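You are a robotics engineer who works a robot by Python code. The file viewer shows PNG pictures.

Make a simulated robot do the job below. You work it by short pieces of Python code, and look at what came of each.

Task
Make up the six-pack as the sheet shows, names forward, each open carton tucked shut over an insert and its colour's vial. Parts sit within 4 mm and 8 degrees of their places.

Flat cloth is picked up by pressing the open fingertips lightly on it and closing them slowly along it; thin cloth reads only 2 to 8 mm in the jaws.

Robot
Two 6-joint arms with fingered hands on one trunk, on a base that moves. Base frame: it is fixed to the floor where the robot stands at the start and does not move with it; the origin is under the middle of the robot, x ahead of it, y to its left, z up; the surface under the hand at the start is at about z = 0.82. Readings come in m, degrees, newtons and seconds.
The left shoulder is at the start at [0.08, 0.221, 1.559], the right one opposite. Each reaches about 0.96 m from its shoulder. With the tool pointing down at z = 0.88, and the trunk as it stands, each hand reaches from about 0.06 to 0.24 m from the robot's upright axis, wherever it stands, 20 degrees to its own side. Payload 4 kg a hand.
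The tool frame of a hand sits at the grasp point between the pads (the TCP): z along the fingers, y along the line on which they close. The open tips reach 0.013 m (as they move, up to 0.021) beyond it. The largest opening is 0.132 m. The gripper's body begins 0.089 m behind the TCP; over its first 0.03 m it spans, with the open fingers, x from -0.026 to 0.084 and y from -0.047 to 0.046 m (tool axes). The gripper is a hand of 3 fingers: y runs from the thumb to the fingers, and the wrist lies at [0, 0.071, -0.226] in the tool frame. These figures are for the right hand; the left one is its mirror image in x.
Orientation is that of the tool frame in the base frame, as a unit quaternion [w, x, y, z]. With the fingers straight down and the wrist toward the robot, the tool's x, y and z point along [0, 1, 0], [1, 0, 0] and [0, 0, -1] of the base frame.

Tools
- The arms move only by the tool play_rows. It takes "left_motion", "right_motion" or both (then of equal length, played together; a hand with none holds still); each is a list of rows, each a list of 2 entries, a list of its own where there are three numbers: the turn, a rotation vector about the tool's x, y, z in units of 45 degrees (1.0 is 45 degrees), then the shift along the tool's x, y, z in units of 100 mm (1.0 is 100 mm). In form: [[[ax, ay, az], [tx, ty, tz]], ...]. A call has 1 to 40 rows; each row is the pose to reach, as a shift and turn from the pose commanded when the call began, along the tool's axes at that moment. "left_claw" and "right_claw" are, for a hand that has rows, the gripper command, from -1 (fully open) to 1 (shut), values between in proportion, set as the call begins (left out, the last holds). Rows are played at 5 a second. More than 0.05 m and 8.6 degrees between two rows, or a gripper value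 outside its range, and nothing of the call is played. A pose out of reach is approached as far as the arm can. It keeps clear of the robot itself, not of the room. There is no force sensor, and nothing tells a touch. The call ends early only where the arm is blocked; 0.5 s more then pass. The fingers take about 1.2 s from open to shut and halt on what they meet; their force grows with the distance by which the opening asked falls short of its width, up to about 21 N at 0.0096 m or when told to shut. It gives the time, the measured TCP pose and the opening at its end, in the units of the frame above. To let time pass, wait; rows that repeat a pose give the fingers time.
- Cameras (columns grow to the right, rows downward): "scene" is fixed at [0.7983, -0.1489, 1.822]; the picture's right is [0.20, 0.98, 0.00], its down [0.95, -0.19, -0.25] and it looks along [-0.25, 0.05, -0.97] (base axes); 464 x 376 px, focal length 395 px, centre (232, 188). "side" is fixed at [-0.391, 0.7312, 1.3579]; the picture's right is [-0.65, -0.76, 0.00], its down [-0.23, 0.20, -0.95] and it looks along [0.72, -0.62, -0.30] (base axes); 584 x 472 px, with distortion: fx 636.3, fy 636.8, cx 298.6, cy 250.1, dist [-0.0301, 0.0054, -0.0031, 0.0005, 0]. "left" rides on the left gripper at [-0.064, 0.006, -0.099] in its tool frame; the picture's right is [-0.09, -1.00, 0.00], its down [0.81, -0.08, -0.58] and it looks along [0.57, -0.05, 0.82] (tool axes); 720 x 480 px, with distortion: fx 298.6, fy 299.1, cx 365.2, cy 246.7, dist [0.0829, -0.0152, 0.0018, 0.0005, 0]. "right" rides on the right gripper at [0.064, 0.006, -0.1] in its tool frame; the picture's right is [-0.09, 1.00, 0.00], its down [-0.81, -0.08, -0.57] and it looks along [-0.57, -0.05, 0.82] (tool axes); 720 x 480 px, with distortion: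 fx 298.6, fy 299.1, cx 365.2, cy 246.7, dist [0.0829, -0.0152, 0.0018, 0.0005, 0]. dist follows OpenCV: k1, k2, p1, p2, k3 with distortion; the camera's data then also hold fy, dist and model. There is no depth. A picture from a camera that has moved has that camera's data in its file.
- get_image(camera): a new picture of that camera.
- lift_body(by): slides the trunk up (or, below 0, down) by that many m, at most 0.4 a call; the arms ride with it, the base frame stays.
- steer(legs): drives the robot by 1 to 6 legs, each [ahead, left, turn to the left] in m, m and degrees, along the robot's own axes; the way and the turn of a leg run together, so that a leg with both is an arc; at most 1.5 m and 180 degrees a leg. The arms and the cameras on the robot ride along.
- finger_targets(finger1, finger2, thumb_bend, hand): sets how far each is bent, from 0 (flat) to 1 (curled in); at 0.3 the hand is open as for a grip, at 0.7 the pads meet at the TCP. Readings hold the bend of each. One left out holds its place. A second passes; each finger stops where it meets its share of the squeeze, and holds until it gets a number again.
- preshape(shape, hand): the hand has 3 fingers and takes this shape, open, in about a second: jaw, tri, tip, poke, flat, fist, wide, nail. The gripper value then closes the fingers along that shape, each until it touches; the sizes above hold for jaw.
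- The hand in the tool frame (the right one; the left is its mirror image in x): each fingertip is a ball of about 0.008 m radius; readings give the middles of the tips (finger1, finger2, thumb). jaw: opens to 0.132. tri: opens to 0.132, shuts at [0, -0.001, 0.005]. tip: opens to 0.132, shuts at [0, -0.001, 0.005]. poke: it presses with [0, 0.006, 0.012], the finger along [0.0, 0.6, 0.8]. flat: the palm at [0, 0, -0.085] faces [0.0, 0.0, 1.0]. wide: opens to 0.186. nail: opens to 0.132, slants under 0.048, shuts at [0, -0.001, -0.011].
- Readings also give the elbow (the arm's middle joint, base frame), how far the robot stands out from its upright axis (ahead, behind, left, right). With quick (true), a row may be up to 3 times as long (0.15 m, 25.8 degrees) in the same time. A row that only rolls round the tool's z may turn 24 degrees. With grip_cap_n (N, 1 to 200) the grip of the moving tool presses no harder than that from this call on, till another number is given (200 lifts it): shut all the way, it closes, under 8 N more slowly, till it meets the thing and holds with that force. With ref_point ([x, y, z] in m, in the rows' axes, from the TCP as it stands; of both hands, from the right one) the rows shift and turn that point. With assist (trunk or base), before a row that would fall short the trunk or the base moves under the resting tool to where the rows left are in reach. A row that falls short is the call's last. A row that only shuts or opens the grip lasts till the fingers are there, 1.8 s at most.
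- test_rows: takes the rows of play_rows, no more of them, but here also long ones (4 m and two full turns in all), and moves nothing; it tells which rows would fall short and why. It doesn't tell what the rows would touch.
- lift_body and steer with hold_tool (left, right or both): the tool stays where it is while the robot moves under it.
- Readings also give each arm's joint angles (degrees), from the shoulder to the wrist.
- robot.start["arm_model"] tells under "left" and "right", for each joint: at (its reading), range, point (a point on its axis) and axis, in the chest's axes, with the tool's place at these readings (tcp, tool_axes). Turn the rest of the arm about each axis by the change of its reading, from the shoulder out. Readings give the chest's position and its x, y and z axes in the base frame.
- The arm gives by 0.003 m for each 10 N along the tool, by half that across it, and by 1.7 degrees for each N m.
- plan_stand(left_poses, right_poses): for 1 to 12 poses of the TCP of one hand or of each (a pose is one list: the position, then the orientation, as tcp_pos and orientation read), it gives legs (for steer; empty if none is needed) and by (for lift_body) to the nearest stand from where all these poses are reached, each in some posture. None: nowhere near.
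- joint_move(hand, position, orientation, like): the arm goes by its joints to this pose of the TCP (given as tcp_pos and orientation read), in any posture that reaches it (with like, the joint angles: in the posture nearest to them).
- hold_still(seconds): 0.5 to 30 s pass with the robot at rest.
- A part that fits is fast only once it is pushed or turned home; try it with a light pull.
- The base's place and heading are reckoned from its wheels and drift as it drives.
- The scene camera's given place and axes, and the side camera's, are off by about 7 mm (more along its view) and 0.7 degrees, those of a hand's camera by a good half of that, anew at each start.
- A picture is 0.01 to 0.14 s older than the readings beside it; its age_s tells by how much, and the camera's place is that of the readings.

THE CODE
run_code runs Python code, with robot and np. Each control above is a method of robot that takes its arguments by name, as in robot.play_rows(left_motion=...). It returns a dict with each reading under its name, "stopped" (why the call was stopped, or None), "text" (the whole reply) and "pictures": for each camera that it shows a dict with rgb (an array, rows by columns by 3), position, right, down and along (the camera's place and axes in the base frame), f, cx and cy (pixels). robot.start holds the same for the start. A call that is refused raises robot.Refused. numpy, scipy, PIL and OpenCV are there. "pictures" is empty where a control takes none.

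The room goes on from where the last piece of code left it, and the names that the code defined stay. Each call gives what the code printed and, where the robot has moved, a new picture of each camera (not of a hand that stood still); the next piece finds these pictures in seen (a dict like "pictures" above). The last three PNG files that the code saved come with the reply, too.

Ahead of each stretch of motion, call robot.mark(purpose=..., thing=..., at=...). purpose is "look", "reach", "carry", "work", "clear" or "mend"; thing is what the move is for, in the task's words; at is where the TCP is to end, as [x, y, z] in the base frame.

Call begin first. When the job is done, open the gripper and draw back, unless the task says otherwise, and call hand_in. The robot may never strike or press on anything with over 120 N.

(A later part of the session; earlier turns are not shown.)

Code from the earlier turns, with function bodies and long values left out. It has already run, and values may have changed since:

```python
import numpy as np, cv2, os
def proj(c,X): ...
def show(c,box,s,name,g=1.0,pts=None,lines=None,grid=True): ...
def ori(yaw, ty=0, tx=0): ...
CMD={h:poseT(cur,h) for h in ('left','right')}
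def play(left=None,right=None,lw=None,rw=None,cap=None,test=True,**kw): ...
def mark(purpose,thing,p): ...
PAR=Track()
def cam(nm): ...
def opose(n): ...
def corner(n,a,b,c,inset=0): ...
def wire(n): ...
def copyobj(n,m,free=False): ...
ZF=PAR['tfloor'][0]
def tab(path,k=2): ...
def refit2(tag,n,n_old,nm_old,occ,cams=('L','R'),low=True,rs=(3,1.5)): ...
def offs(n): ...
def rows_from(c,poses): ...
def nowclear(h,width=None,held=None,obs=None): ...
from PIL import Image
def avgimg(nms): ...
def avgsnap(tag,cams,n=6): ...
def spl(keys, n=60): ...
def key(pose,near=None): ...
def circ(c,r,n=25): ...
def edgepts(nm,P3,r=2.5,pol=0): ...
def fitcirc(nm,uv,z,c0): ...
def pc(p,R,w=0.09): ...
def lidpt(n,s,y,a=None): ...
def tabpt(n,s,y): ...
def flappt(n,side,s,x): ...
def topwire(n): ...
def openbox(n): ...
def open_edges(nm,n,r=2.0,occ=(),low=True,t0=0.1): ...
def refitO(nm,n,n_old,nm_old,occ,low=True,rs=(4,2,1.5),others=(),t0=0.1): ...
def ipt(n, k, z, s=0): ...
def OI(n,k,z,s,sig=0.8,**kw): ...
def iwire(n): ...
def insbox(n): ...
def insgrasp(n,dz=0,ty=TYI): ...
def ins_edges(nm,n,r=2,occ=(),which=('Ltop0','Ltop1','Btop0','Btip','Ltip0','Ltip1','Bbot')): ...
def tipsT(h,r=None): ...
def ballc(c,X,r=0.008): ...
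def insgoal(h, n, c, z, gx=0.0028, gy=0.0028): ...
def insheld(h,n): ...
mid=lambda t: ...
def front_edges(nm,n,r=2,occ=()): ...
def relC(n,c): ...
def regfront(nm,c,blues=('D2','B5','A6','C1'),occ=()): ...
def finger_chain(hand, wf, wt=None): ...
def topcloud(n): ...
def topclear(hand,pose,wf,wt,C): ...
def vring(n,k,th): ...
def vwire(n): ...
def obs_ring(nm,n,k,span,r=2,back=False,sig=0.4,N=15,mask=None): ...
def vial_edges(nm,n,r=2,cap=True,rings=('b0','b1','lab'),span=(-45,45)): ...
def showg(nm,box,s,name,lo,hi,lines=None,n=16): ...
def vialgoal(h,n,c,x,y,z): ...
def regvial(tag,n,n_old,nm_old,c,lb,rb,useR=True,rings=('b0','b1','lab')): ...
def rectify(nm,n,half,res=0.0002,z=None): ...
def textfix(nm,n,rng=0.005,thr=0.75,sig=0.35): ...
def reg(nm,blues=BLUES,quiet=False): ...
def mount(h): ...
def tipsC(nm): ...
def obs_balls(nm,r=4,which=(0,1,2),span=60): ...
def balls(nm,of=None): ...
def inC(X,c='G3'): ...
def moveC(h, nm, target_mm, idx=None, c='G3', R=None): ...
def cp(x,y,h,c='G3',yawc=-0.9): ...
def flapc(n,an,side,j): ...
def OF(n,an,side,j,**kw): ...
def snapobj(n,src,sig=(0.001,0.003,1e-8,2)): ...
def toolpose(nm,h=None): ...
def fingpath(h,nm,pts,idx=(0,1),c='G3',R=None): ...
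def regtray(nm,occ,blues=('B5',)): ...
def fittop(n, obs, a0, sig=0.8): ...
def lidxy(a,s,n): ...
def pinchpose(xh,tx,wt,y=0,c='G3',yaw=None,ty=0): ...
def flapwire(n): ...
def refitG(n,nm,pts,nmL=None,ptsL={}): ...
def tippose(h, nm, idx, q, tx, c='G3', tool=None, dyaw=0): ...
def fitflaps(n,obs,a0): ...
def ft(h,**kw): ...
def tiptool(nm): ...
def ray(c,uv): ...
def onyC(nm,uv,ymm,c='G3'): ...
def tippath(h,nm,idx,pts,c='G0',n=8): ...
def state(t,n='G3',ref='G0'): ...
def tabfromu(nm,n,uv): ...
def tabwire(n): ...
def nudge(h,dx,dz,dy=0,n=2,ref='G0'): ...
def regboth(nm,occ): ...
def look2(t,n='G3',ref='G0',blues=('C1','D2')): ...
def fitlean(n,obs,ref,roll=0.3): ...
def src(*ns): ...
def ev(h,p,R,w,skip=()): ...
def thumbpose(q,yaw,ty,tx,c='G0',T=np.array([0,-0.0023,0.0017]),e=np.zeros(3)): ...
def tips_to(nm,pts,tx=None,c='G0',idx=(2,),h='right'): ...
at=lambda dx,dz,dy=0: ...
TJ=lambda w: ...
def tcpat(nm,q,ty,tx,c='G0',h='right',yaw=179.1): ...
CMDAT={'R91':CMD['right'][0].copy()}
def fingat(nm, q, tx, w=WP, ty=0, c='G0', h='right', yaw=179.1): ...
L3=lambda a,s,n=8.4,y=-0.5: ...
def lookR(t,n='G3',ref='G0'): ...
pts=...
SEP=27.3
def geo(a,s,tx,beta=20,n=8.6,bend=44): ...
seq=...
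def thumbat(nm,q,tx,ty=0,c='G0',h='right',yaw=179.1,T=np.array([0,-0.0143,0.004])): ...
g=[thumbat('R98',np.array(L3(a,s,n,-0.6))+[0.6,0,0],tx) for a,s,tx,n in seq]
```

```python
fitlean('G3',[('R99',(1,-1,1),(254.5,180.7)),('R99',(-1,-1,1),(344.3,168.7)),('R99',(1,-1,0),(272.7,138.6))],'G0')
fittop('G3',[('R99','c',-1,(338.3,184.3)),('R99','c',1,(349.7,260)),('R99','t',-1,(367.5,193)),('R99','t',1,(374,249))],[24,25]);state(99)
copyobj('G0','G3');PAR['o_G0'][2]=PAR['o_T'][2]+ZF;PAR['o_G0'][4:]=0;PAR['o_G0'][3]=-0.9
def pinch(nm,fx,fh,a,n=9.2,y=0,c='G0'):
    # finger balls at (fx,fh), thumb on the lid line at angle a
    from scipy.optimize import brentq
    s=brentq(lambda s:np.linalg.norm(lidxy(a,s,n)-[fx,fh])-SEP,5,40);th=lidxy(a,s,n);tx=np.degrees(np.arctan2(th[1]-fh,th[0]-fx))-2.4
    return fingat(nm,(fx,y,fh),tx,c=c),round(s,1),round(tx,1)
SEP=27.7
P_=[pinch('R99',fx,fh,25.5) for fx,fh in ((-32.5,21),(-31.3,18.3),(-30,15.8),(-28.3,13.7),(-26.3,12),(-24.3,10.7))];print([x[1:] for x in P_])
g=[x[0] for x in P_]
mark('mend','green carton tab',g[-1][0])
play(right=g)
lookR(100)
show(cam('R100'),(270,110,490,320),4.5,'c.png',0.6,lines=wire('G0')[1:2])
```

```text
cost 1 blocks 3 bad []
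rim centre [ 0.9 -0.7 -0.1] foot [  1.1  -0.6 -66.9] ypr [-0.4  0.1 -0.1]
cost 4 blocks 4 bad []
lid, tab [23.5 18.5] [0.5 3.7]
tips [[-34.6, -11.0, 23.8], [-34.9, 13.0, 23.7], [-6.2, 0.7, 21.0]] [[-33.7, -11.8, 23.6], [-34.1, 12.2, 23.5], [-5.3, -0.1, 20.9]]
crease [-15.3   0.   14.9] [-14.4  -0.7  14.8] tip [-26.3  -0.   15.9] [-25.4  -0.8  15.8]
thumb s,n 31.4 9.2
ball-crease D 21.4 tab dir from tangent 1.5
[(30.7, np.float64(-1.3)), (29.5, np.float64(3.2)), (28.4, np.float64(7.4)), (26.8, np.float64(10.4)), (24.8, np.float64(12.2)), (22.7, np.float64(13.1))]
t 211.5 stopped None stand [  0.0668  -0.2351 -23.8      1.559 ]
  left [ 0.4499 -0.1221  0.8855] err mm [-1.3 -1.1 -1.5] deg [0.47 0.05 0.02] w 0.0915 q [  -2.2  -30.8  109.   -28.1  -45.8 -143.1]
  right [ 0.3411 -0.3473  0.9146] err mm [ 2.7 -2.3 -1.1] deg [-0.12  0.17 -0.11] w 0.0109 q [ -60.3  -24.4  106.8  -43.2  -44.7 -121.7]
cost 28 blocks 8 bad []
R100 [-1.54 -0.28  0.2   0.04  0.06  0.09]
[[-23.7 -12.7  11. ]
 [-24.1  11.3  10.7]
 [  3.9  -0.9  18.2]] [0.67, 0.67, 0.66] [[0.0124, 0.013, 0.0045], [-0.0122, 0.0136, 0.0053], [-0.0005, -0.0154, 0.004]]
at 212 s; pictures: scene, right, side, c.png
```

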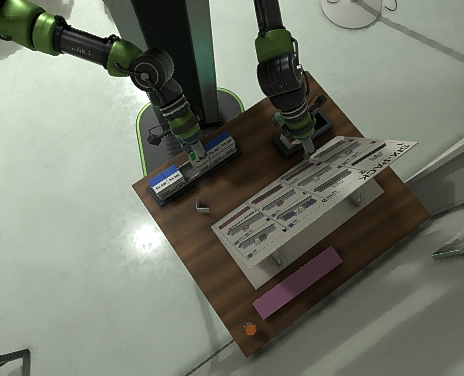

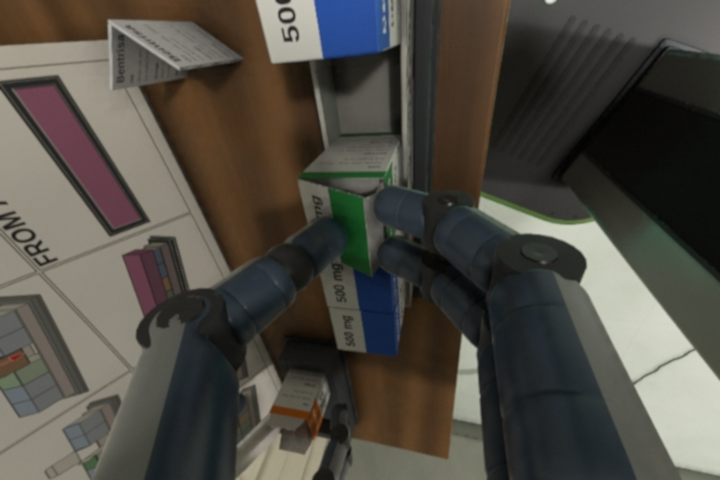

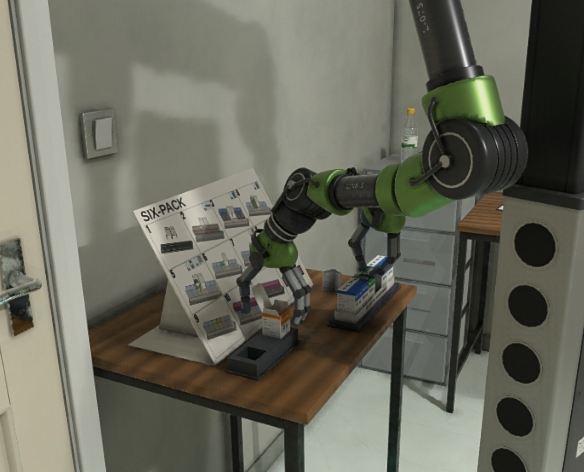

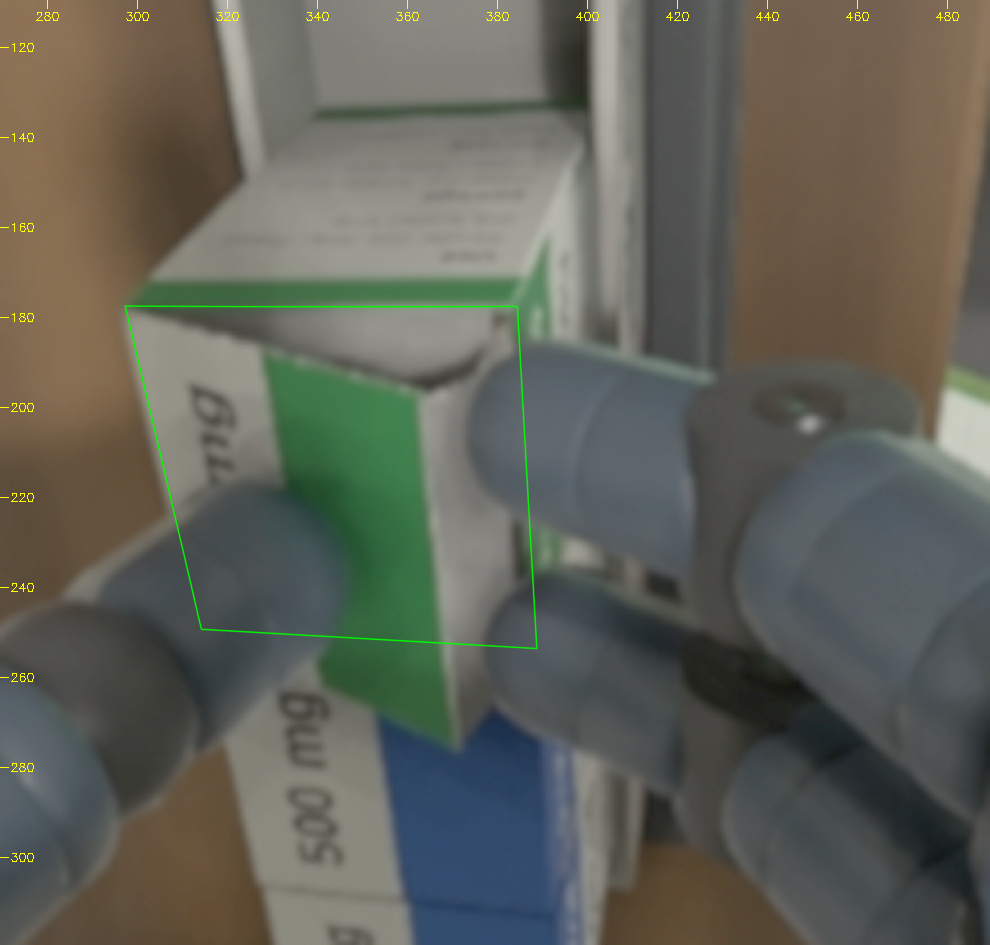

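```python
fitlean('G3',[('R100',(1,-1,1),(297.3,177.5)),('R100',(-1,-1,1),(384.3,177.3)),('R100',(1,-1,0),(340,134))],'G0')
fittop('G3',[('R100','c',-1,(362,197)),('R100','c',1,(370.6,276.7))],[26,95])
print(cam('R100')['rgb'][229:234,374:398].mean((0,2)).round(0))
tabfromu('R100','G3',(383.3,231));state(100);print(inC(cam('R100')['position']))
show(cam('R100'),(350,165,420,290),8,'c.png',0.6,lines=tabwire('G3')+wire('G3')[1:2]+balls('R100'))
show(cam('R100'),(350,165,420,290),8,'b.png',0.6)
```

```text
cost 0 blocks 3 bad []
rim centre [ 0.  -0.  -0.1] foot [  0.5   0.1 -66.9] ypr [-0.7  0.1 -0.4]
cost 2 blocks 2 bad []
lid, tab [28.8 95. ] [ 0.4 30. ]
[89. 89. 88. 89. 88. 86. 84. 83. 75. 57. 35. 28. 38. 45. 47. 53. 67. 72. 62. 55. 65. 79. 92. 96.]
tab 93.0 dir -64.19991309154662
tips [[-23.7, -12.7, 11.2], [-24.0, 11.3, 10.9], [4.0, -0.8, 18.2]] [[-23.7, -12.7, 11.0], [-24.1, 11.3, 10.7], [3.9, -0.9, 18.2]]
crease [-13.8  -0.   18. ] [-13.9  -0.1  17.9] tip [-18.6   0.    8.1] [-18.6  -0.1   7.9]
thumb s,n 21.9 8.7
ball-crease D 12.2 tab dir from tangent -77.1
[-40.  -65.3 112.8]
at 212 s; pictures: c.png, b.png
```

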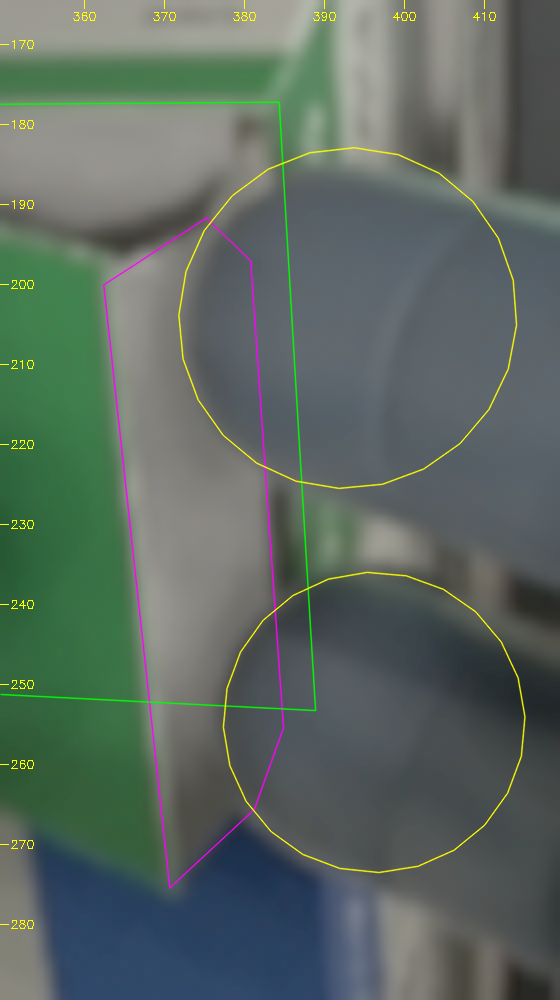

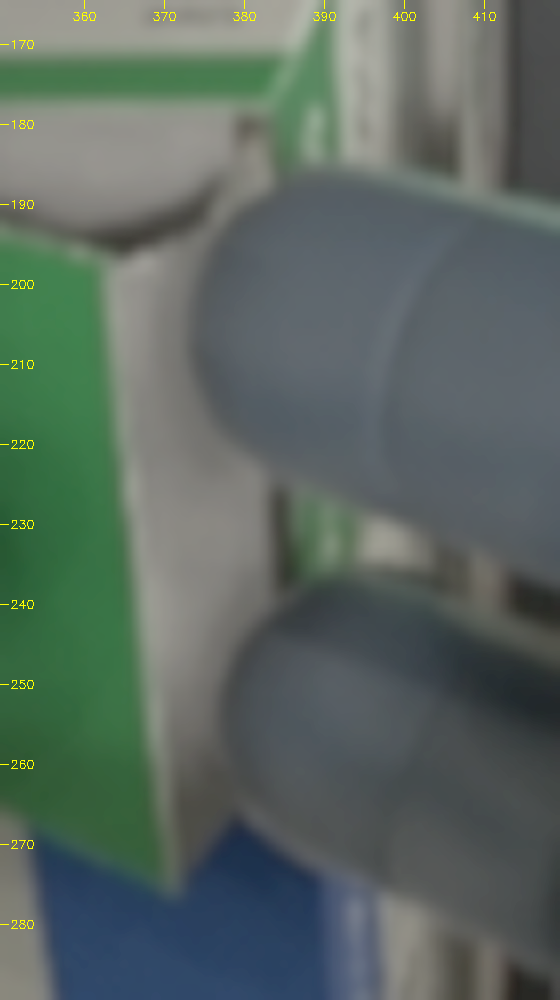

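```python
pp_=nudge('right',0.1,-3.0,0.3,n=3)
mark('mend','green carton tab',pp_[-1][0])
play(right=pp_)
lookR(101)
show(cam('R101'),(270,110,490,320),4.5,'c.png',0.6)
show(cam('R101'),(350,165,420,290),8,'b.png',0.6)
print(cam('R101')['rgb'][229:234,374:398].mean((0,2)).round(0))
```

```text
t 212.5 stopped None stand [  0.0668  -0.2351 -23.8      1.559 ]
  left [ 0.4499 -0.1221  0.8855] err mm [-1.3 -1.1 -1.5] deg [0.47 0.05 0.02] w 0.0915 q [  -2.2  -30.8  109.   -28.1  -45.8 -143.1]
  right [ 0.341  -0.347   0.9129] err mm [ 2.6 -2.4  0.2] deg [-0.12  0.17 -0.11] w 0.0109 q [ -60.2  -24.2  106.3  -43.4  -44.5 -121.5]
cost 23 blocks 8 bad []
R101 [-1.41 -0.06 -0.15 -0.    0.06  0.14]
[[-23.3 -12.7   8.8]
 [-23.7  11.3   8.5]
 [  4.2  -0.9  16. ]] [0.67, 0.67, 0.66] [[0.0124, 0.013, 0.0045], [-0.0122, 0.0136, 0.0053], [-0.0005, -0.0154, 0.004]]
[85. 84. 85. 85. 85. 83. 81. 80. 75. 60. 39. 29. 38. 47. 48. 50. 60. 74. 76. 63. 61. 71. 77. 85.]
at 213 s; pictures: scene, side, c.png, b.png
```

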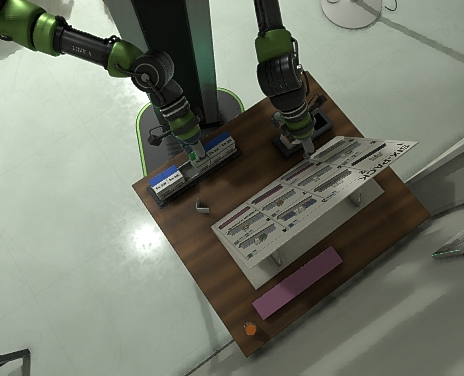

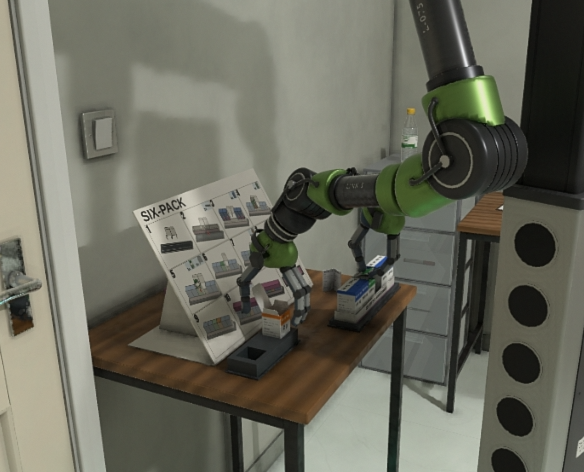

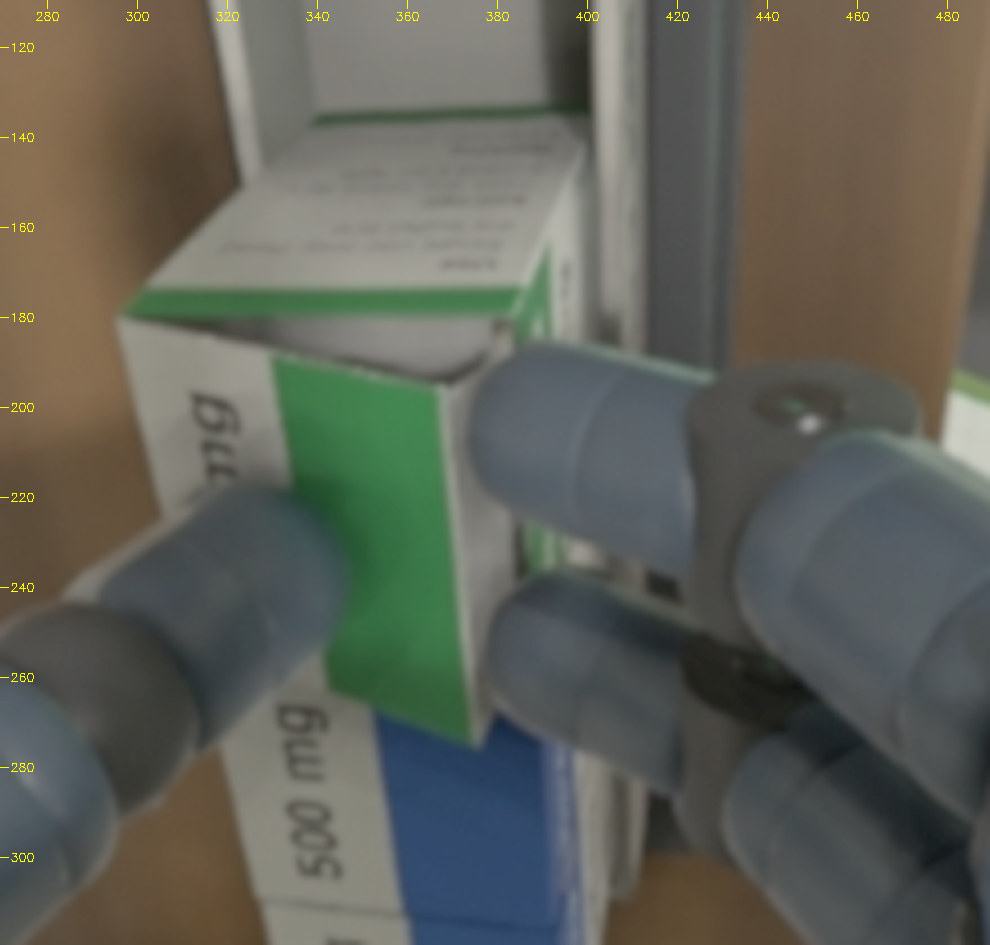

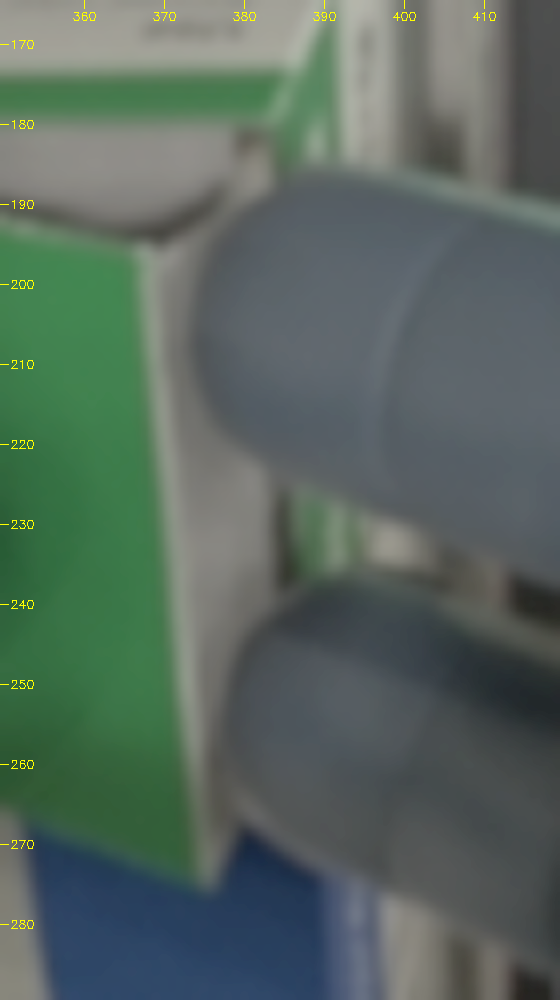

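```python
fitlean('G3',[('R101',(1,-1,1),(295.6,179.7)),('R101',(-1,-1,1),(383.5,179.3)),('R101',(1,-1,0),(339.3,135.3))],'G0')
fittop('G3',[('R101','c',-1,(366.7,195.3)),('R101','c',1,(375,276))],[23,97])
tabfromu('R101','G3',(383.3,231));state(101)
im=cam('R101')['rgb'].astype(float)
for v in (183,228,231,234): print(v,(im[v-1:v+2,378:392,1]-im[v-1:v+2,378:392,0]).mean(0).round(0),im[v-1:v+2,378:392].mean((0,2)).round(0))
print(proj(cam('R101'),[corner('G3',-1,b,1) for b in (-1,-0.9,0.35,0.45)]))
show(cam('R101'),(370,170,400,245),14,'b.png',0.6,lines=tabwire('G3')+wire('G3')[1:2])
```

```text
cost 0 blocks 3 bad []
rim centre [ 0.2  0.  -0.1] foot [  0.6   0.1 -66.9] ypr [-0.5  0.1 -0.3]
cost 3 blocks 2 bad []
lid, tab [23.6 97. ] [ 0.5 30. ]
tab 98.5 dir -74.86077177208065
tips [[-23.6, -12.6, 9.0], [-23.8, 11.4, 8.7], [4.1, -0.9, 16.1]] [[-23.3, -12.7, 8.8], [-23.7, 11.3, 8.5], [4.2, -0.9, 16.0]]
crease [-15.3  -0.   15. ] [-15.2  -0.1  14.8] tip [-18.2   0.    4.4] [-18.   -0.1   4.2]
thumb s,n 20.1 8.8
ball-crease D 10.4 tab dir from tangent -89.1
183 [-1. -1. -2. -2.  1.  6. 16. 25. 29. 28. 23. 20. 21. 21.] [84. 68. 59. 63. 67. 64. 56. 52. 54. 62. 83. 97. 87. 71.]
228 [-2. -1. -1. -1. -0.  0.  1.  3.  9. 15. 21. 22. 20. 16.] [81. 81. 81. 81. 77. 64. 44. 35. 45. 55. 55. 55. 60. 68.]
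231 [-2. -1. -1. -1. -1.  0.  1.  3.  9. 16. 22. 25. 24. 20.] [85. 84. 81. 80. 75. 60. 39. 29. 38. 48. 49. 50. 60. 75.]
234 [-1. -1. -1. -1. -1. -0.  0.  2.  7. 14. 20. 23. 21. 17.] [85. 82. 79. 76. 72. 59. 40. 25. 26. 33. 40. 46. 57. 71.]
[[383.6414 179.2741]
 [383.9379 183.7938]
 [387.2787 233.8335]
 [387.5206 237.3928]]
at 213 s; pictures: b.png
```

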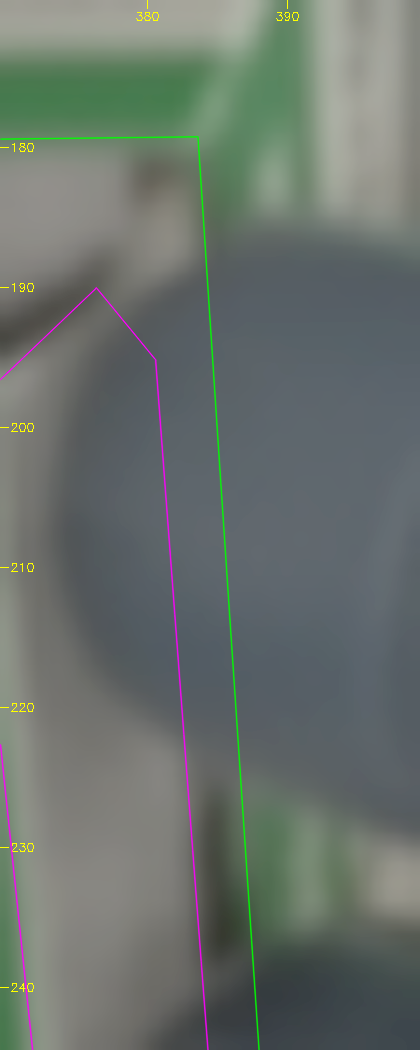

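```python
pp_=nudge('right',0.0,-1.8,0.2,n=2)
mark('mend','green carton tab',pp_[-1][0])
play(right=pp_)
lookR(102)
def prof(nm,vs=(183,228,231,234),u0=378,u1=392):
    im=cam(nm)['rgb'].astype(float)
    for v in vs: print(v,(im[v-1:v+2,u0:u1,1]-im[v-1:v+2,u0:u1,0]).mean(0).round(0),im[v-1:v+2,u0:u1].mean((0,2)).round(0))
prof('R102')
show(cam('R102'),(270,110,490,320),4.5,'c.png',0.6)
show(cam('R102'),(350,165,420,290),8,'b.png',0.6)
```

```text
t 213.3 stopped None stand [  0.0668  -0.2351 -23.8      1.559 ]
  left [ 0.4499 -0.1221  0.8855] err mm [-1.3 -1.1 -1.5] deg [0.47 0.05 0.02] w 0.0915 q [  -2.2  -30.8  109.   -28.1  -45.8 -143.1]
  right [ 0.3403 -0.3443  0.9103] err mm [ 1.9  0.1 -0.6] deg [-0.12  0.17 -0.11] w 0.0116 q [ -60.5  -24.1  105.9  -43.8  -44.4 -120.8]
cost 29 blocks 8 bad []
R102 [-1.66  0.97  1.07  0.06  0.07  0.12]
[[-23.9 -11.9   6.6]
 [-24.4  12.1   6.4]
 [  3.6  -0.1  13.9]] [0.67, 0.67, 0.66] [[0.0124, 0.013, 0.0045], [-0.0122, 0.0136, 0.0053], [-0.0005, -0.0154, 0.004]]
183 [-1.  0.  3.  9. 18. 26. 31. 29. 25. 24. 24. 23. 18. 12.] [ 60.  65.  67.  61.  55.  52.  51.  57.  73.  84.  74.  64.  78. 100.]
228 [ 0. -0.  0.  1.  1.  4. 10. 19. 24. 24. 20. 16. 15. 14.] [76. 75. 75. 73. 61. 47. 50. 52. 49. 51. 64. 77. 71. 56.]
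231 [-1.  0.  0. -0.  1.  2.  8. 15. 21. 24. 23. 22. 22. 22.] [79. 77. 75. 73. 62. 46. 47. 53. 48. 44. 52. 62. 58. 49.]
234 [-0.  0. -0.  0.  0.  2.  6. 12. 18. 21. 21. 20. 20. 20.] [75. 72. 69. 67. 59. 42. 36. 42. 42. 42. 50. 59. 53. 46.]
at 213 s; pictures: scene, side, c.png, b.png
```

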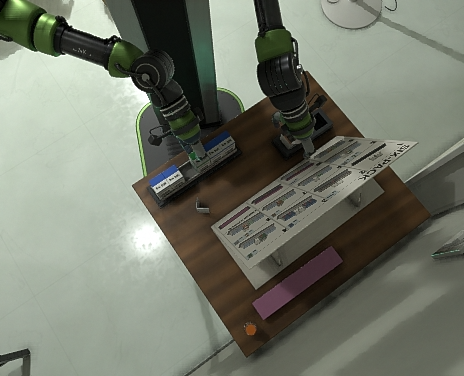

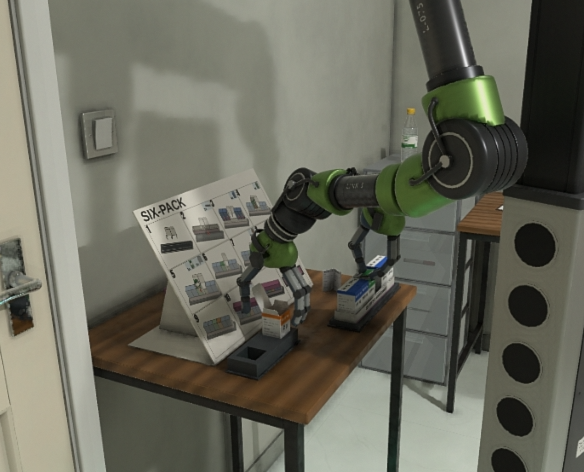

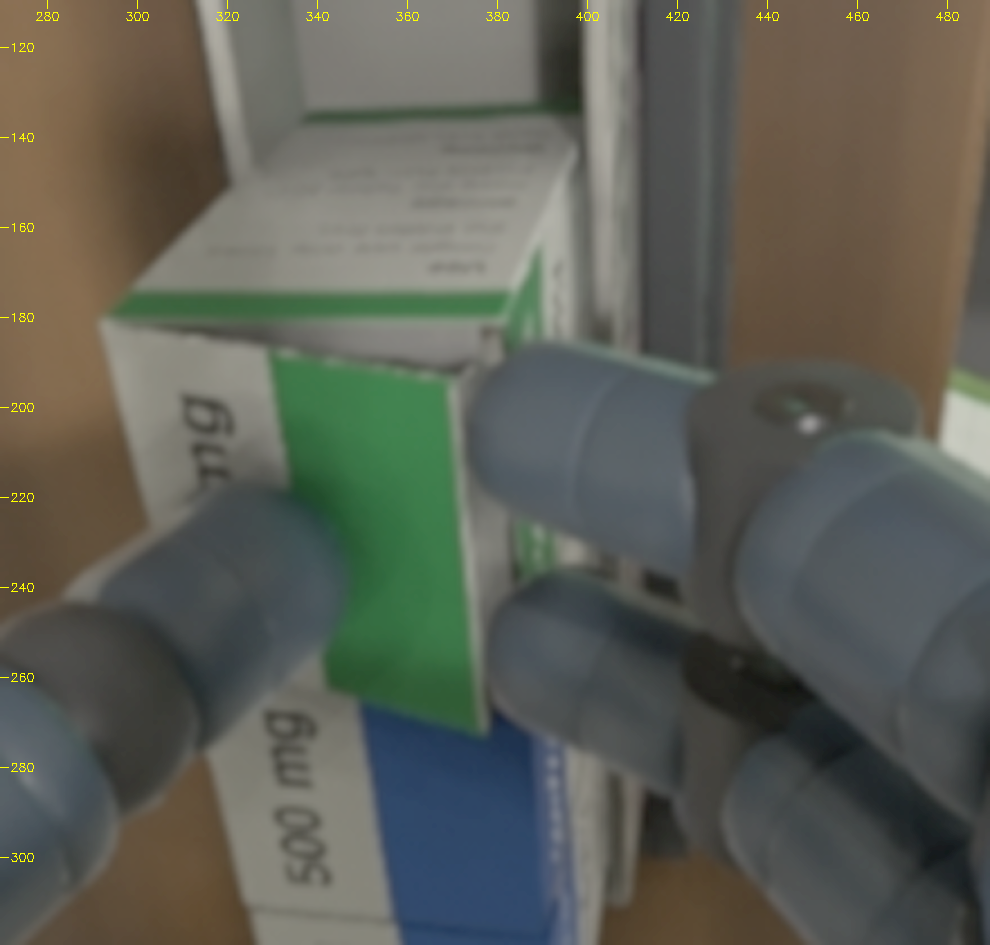

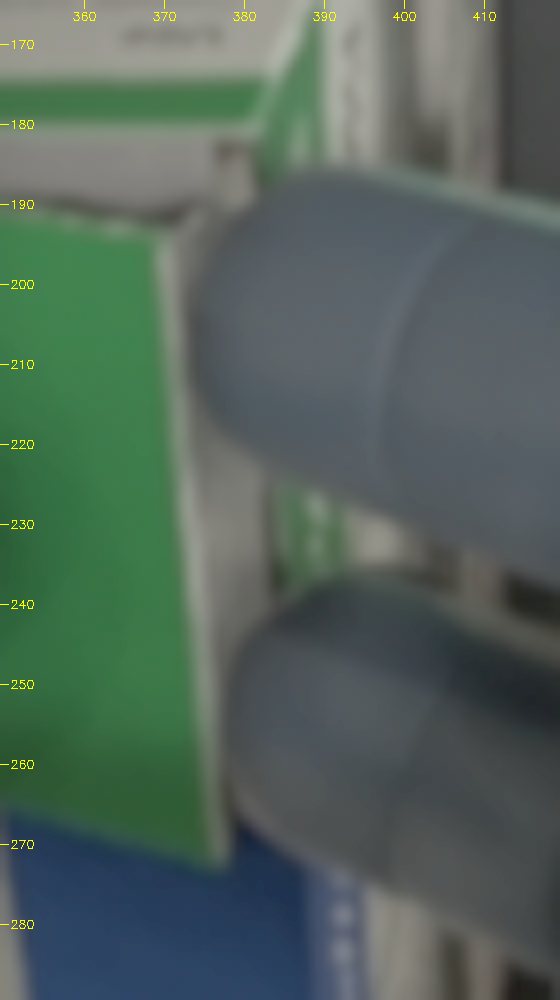

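```python
fitlean('G3',[('R102',(1,-1,1),(292,180.6)),('R102',(-1,-1,1),(381.2,180.2)),('R102',(1,-1,0),(337.5,135.2))],'G0')
fittop('G3',[('R102','c',-1,(369,193.5)),('R102','c',1,(377,273.5))],[18,97])
tabfromu('R102','G3',(382.9,231));state(102)
b=CMD['right'];p,Rc=opose('G0');at=lambda dx,dz,dy=0:(b[0]+Rc@np.array([dx,dy,dz])/1000,b[1])
pp_=[at(0.35,-0.2),at(0.35,-0.8),at(0.25,-1.4)]
mark('mend','green carton tab',pp_[-1][0])
play(right=pp_)
lookR(103)
prof('R103')
show(cam('R103'),(270,110,490,320),4.5,'c.png',0.6)
show(cam('R103'),(350,165,420,290),8,'b.png',0.6)
```

```text
cost 0 blocks 3 bad []
rim centre [ 0.1  0.3 -0. ] foot [  0.5   0.3 -66.8] ypr [-0.5  0.  -0.3]
cost 1 blocks 2 bad []
lid, tab [18.3 97. ] [ 0.5 30. ]
tab 99.5 dir -81.18189730611633
tips [[-24.1, -12.0, 6.8], [-24.4, 12.0, 6.6], [3.5, -0.3, 13.9]] [[-23.9, -11.9, 6.6], [-24.4, 12.1, 6.4], [3.6, -0.1, 13.9]]
crease [-16.6   0.   11.8] [-16.5   0.1  11.6] tip [-18.2   0.    0.9] [-18.1   0.1   0.8]
thumb s,n 19.0 8.3
ball-crease D 9.2 tab dir from tangent -97.5
t 214.0 stopped None stand [  0.0668  -0.2351 -23.8      1.559 ]
  left [ 0.4497 -0.122   0.8855] err mm [-1.5 -1.  -1.5] deg [0.47 0.05 0.02] w 0.0915 q [  -2.2  -30.8  108.9  -28.1  -45.8 -143.1]
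  right [ 0.3406 -0.346   0.9104] err mm [ 2.  -1.6  0.9] deg [-0.12  0.17 -0.11] w 0.0114 q [ -60.2  -24.1  105.7  -43.7  -44.1 -121. ]
cost 26 blocks 8 bad []
R103 [-0.55  0.3   1.18  0.02  0.04  0.11]
[[-24.3 -12.4   5.6]
 [-24.3  11.6   5.5]
 [  3.9  -0.6  13. ]] [0.67, 0.67, 0.66] [[0.0122, 0.0137, 0.0057], [-0.0119, 0.0138, 0.0053], [-0.0005, -0.0154, 0.004]]
183 [12. 14. 17. 20. 26. 31. 33. 33. 31. 29. 28. 25. 18. 11.] [ 71.  73.  73.  69.  59.  52.  52.  57.  68.  75.  70.  68.  83. 105.]
228 [ 0.  0.  0.  1.  2.  5. 12. 19. 23. 23. 20. 17. 17. 16.] [72. 71. 69. 68. 63. 58. 57. 50. 46. 55. 72. 81. 69. 56.]
231 [-0. -1.  0.  0.  1.  4.  9. 17. 23. 25. 23. 20. 21. 20.] [77. 75. 72. 70. 64. 58. 57. 50. 43. 44. 54. 65. 65. 55.]
234 [-0. -1. -1. -1. -0.  2.  6. 13. 18. 20. 19. 17. 18. 19.] [76. 73. 70. 68. 63. 55. 52. 45. 38. 40. 55. 69. 65. 52.]
at 214 s; pictures: scene, side, c.png, b.png
```

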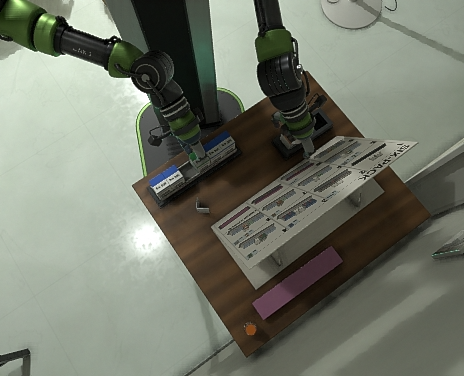

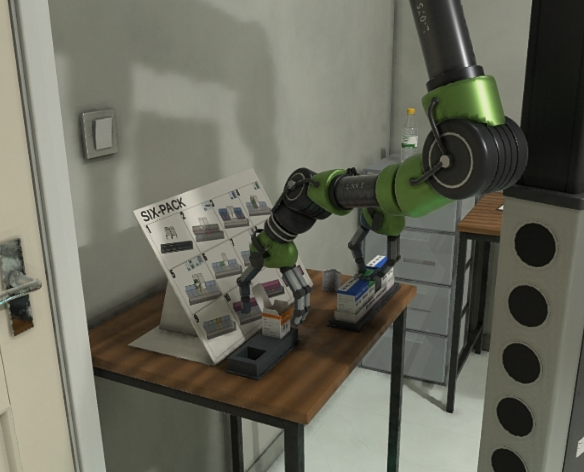

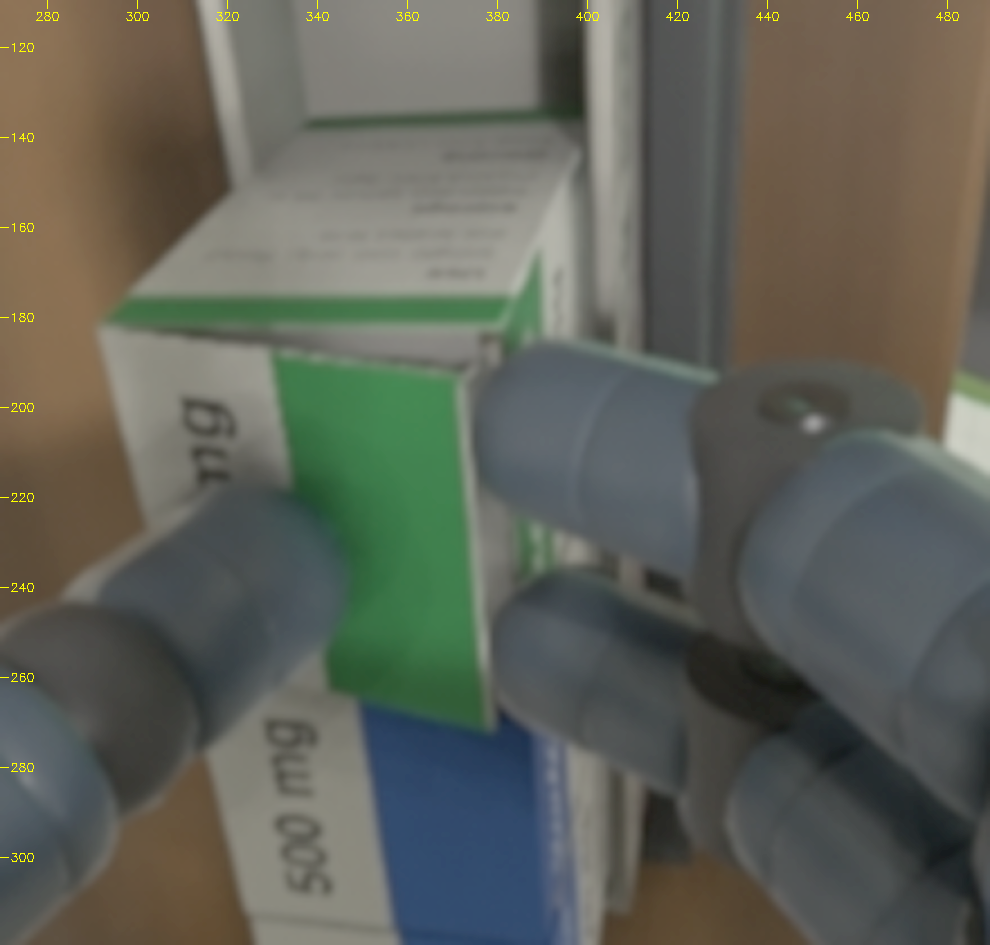

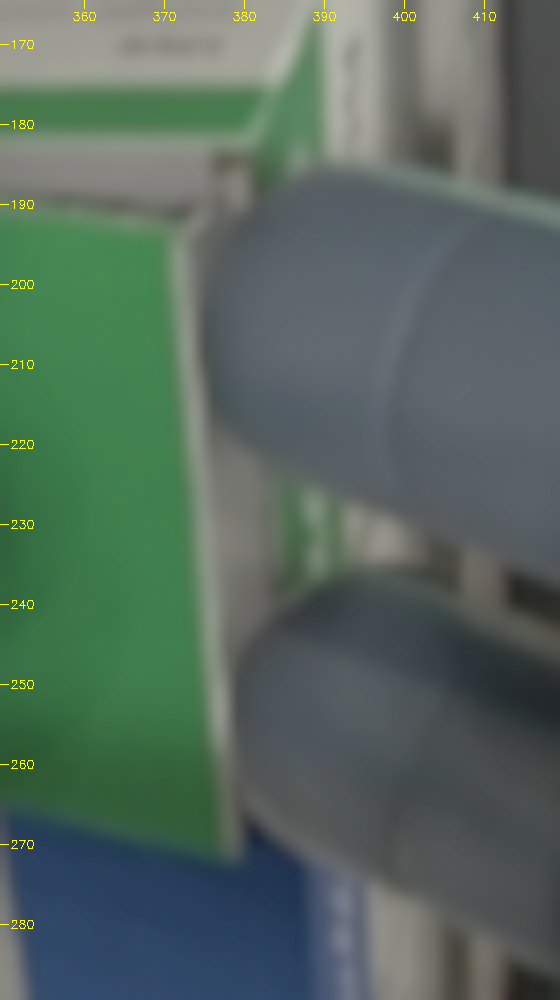

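```python
fitlean('G3',[('R103',(1,-1,1),(291.7,181.7)),('R103',(-1,-1,1),(381.3,181.4)),('R103',(1,-1,0),(337.5,136.3))],'G0')
fittop('G3',[('R103','c',-1,(370.7,192.7)),('R103','c',1,(378.3,272.7))],[16,101])
state(103)
a=show(cam('R102'),(366,176,396,246),14,None,0.6);b_=show(cam('R103'),(366,176,396,246),14,None,0.6);Image.fromarray(np.hstack([a,b_])).save('a.png')
```

```text
cost 1 blocks 3 bad []
rim centre [ 0.2 -0.1 -0.1] foot [  0.6   0.1 -66.9] ypr [-0.3  0.1 -0.3]
cost 3 blocks 2 bad []
lid, tab [ 16.1 101. ] [ 0.5 30. ]
tips [[-24.6, -12.1, 5.8], [-24.3, 11.9, 5.7], [3.7, -0.5, 13.1]] [[-24.3, -12.4, 5.6], [-24.3, 11.6, 5.5], [3.9, -0.6, 13.0]]
crease [-17.   -0.   10.4] [-16.8  -0.2  10.2] tip [-17.9   0.   -0.6] [-17.7  -0.2  -0.7]
thumb s,n 18.3 8.3
ball-crease D 8.9 tab dir from tangent -101.8
at 214 s; pictures: a.png
```

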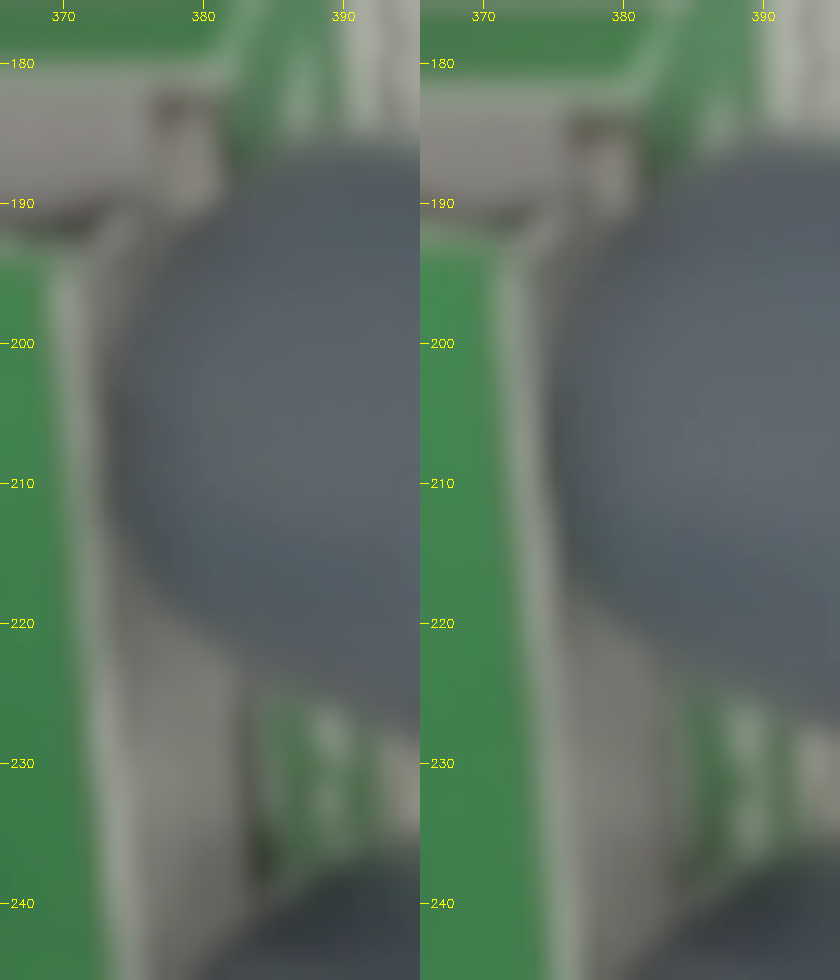

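```python
b=CMD['right']
pp_=[at(-0.5,-0.7),at(-1.3,-1.5),at(-2.3,-2.3),at(-3.3,-3.0)]
mark('mend','green carton lid',pp_[-1][0])
play(right=pp_)
lookR(104)
show(cam('R104'),(260,110,480,320),4.5,'c.png',0.6)
show(cam('R104'),(345,165,415,290),8,'b.png',0.6)
```

```text
t 215.2 stopped None stand [  0.0669  -0.2352 -23.8      1.559 ]
  left [ 0.4499 -0.1221  0.8855] err mm [-1.3 -1.1 -1.5] deg [0.47 0.05 0.02] w 0.0915 q [  -2.2  -30.8  109.   -28.1  -45.9 -143.1]
  right [ 0.3361 -0.3457  0.9066] err mm [ 0.7 -1.3  0.1] deg [-0.06  0.08 -0.1 ] w 0.0103 q [ -61.   -24.5  105.4  -44.7  -44.1 -119.6]
cost 34 blocks 7 bad []
R104 [-0.52 -0.32 -0.55  0.02  0.02  0.01]
[[-27.6 -12.7   2.9]
 [-27.9  11.3   2.6]
 [ -1.8  -0.8   9.7]] [0.67, 0.67, 0.67] [[0.0123, 0.0133, 0.005], [-0.0119, 0.0138, 0.0053], [-0.0002, -0.0133, 0.0043]]
at 215 s; pictures: scene, right, side, c.png, b.png
```

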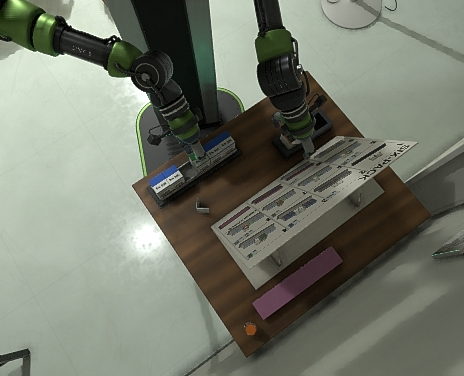

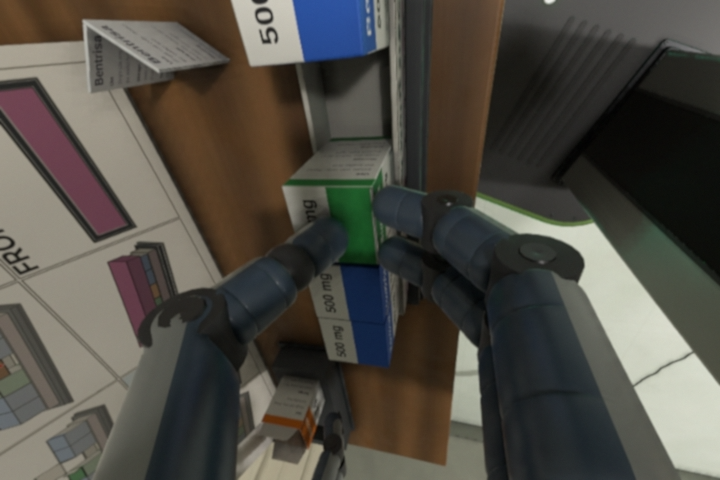

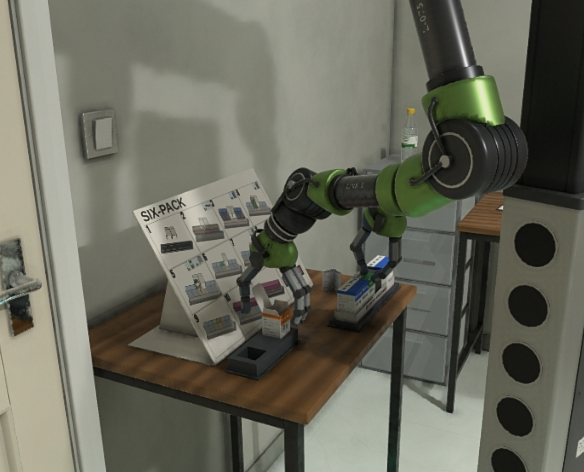

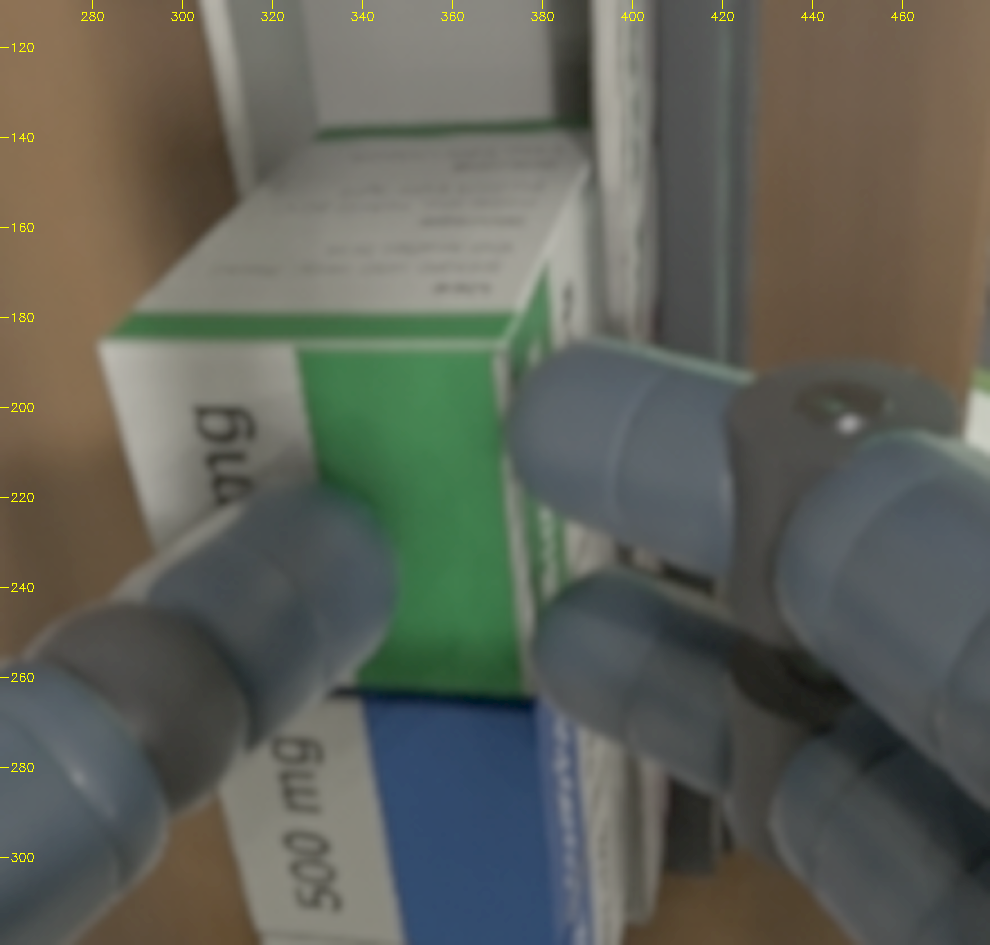

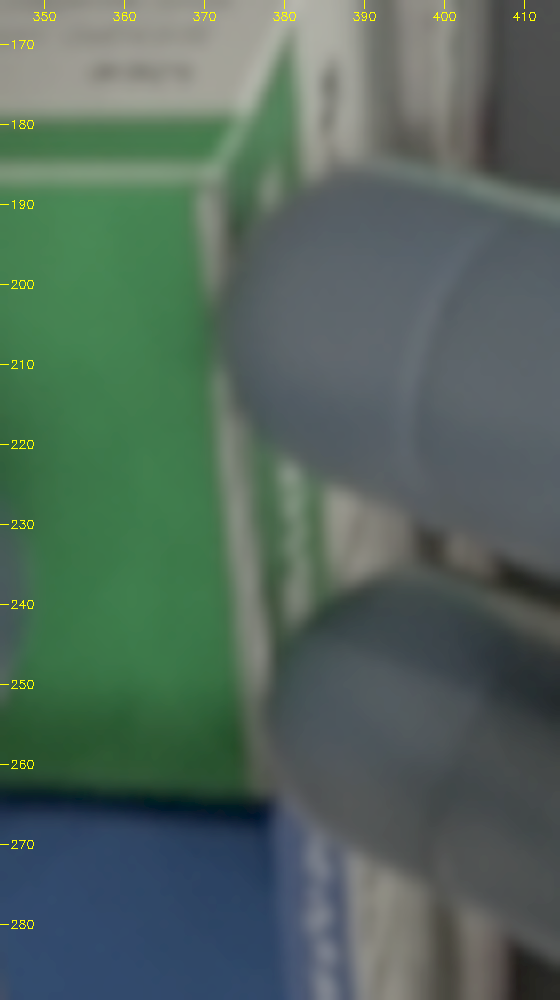

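```python
b=CMD['right']
pp_=[at(-0.3,-1.2),at(-0.3,-1.2),at(-0.6,1.5),at(-1.2,4.5),at(-1.5,7)]
mark('mend','green carton lid',pp_[-1][0])
play(right=pp_)
lookR(105)
show(cam('R105'),(260,110,480,320),4.5,'c.png',0.6)
```

```text
t 216.5 stopped None stand [  0.0668  -0.2351 -23.8      1.559 ]
  left [ 0.4499 -0.1221  0.8855] err mm [-1.3 -1.2 -1.5] deg [0.47 0.05 0.02] w 0.0915 q [  -2.2  -30.8  109.   -28.1  -45.9 -143.1]
  right [ 0.335  -0.3469  0.9133] err mm [ 1.1 -2.5 -0.2] deg [-0.01 -0.03  0.  ] w 0.0103 q [ -61.3  -25.   106.8  -44.3  -45.  -120.1]
cost 30 blocks 7 bad []
R105 [-1.5   0.46  0.26  0.02  0.07  0.07]
[[-29.2 -12.7   9.2]
 [-29.6  11.3   9. ]
 [ -3.5  -0.9  16.1]] [0.67, 0.67, 0.67] [[0.0123, 0.0133, 0.005], [-0.0119, 0.0138, 0.0053], [-0.0002, -0.0133, 0.0043]]
at 217 s; pictures: scene, right, side, c.png
```

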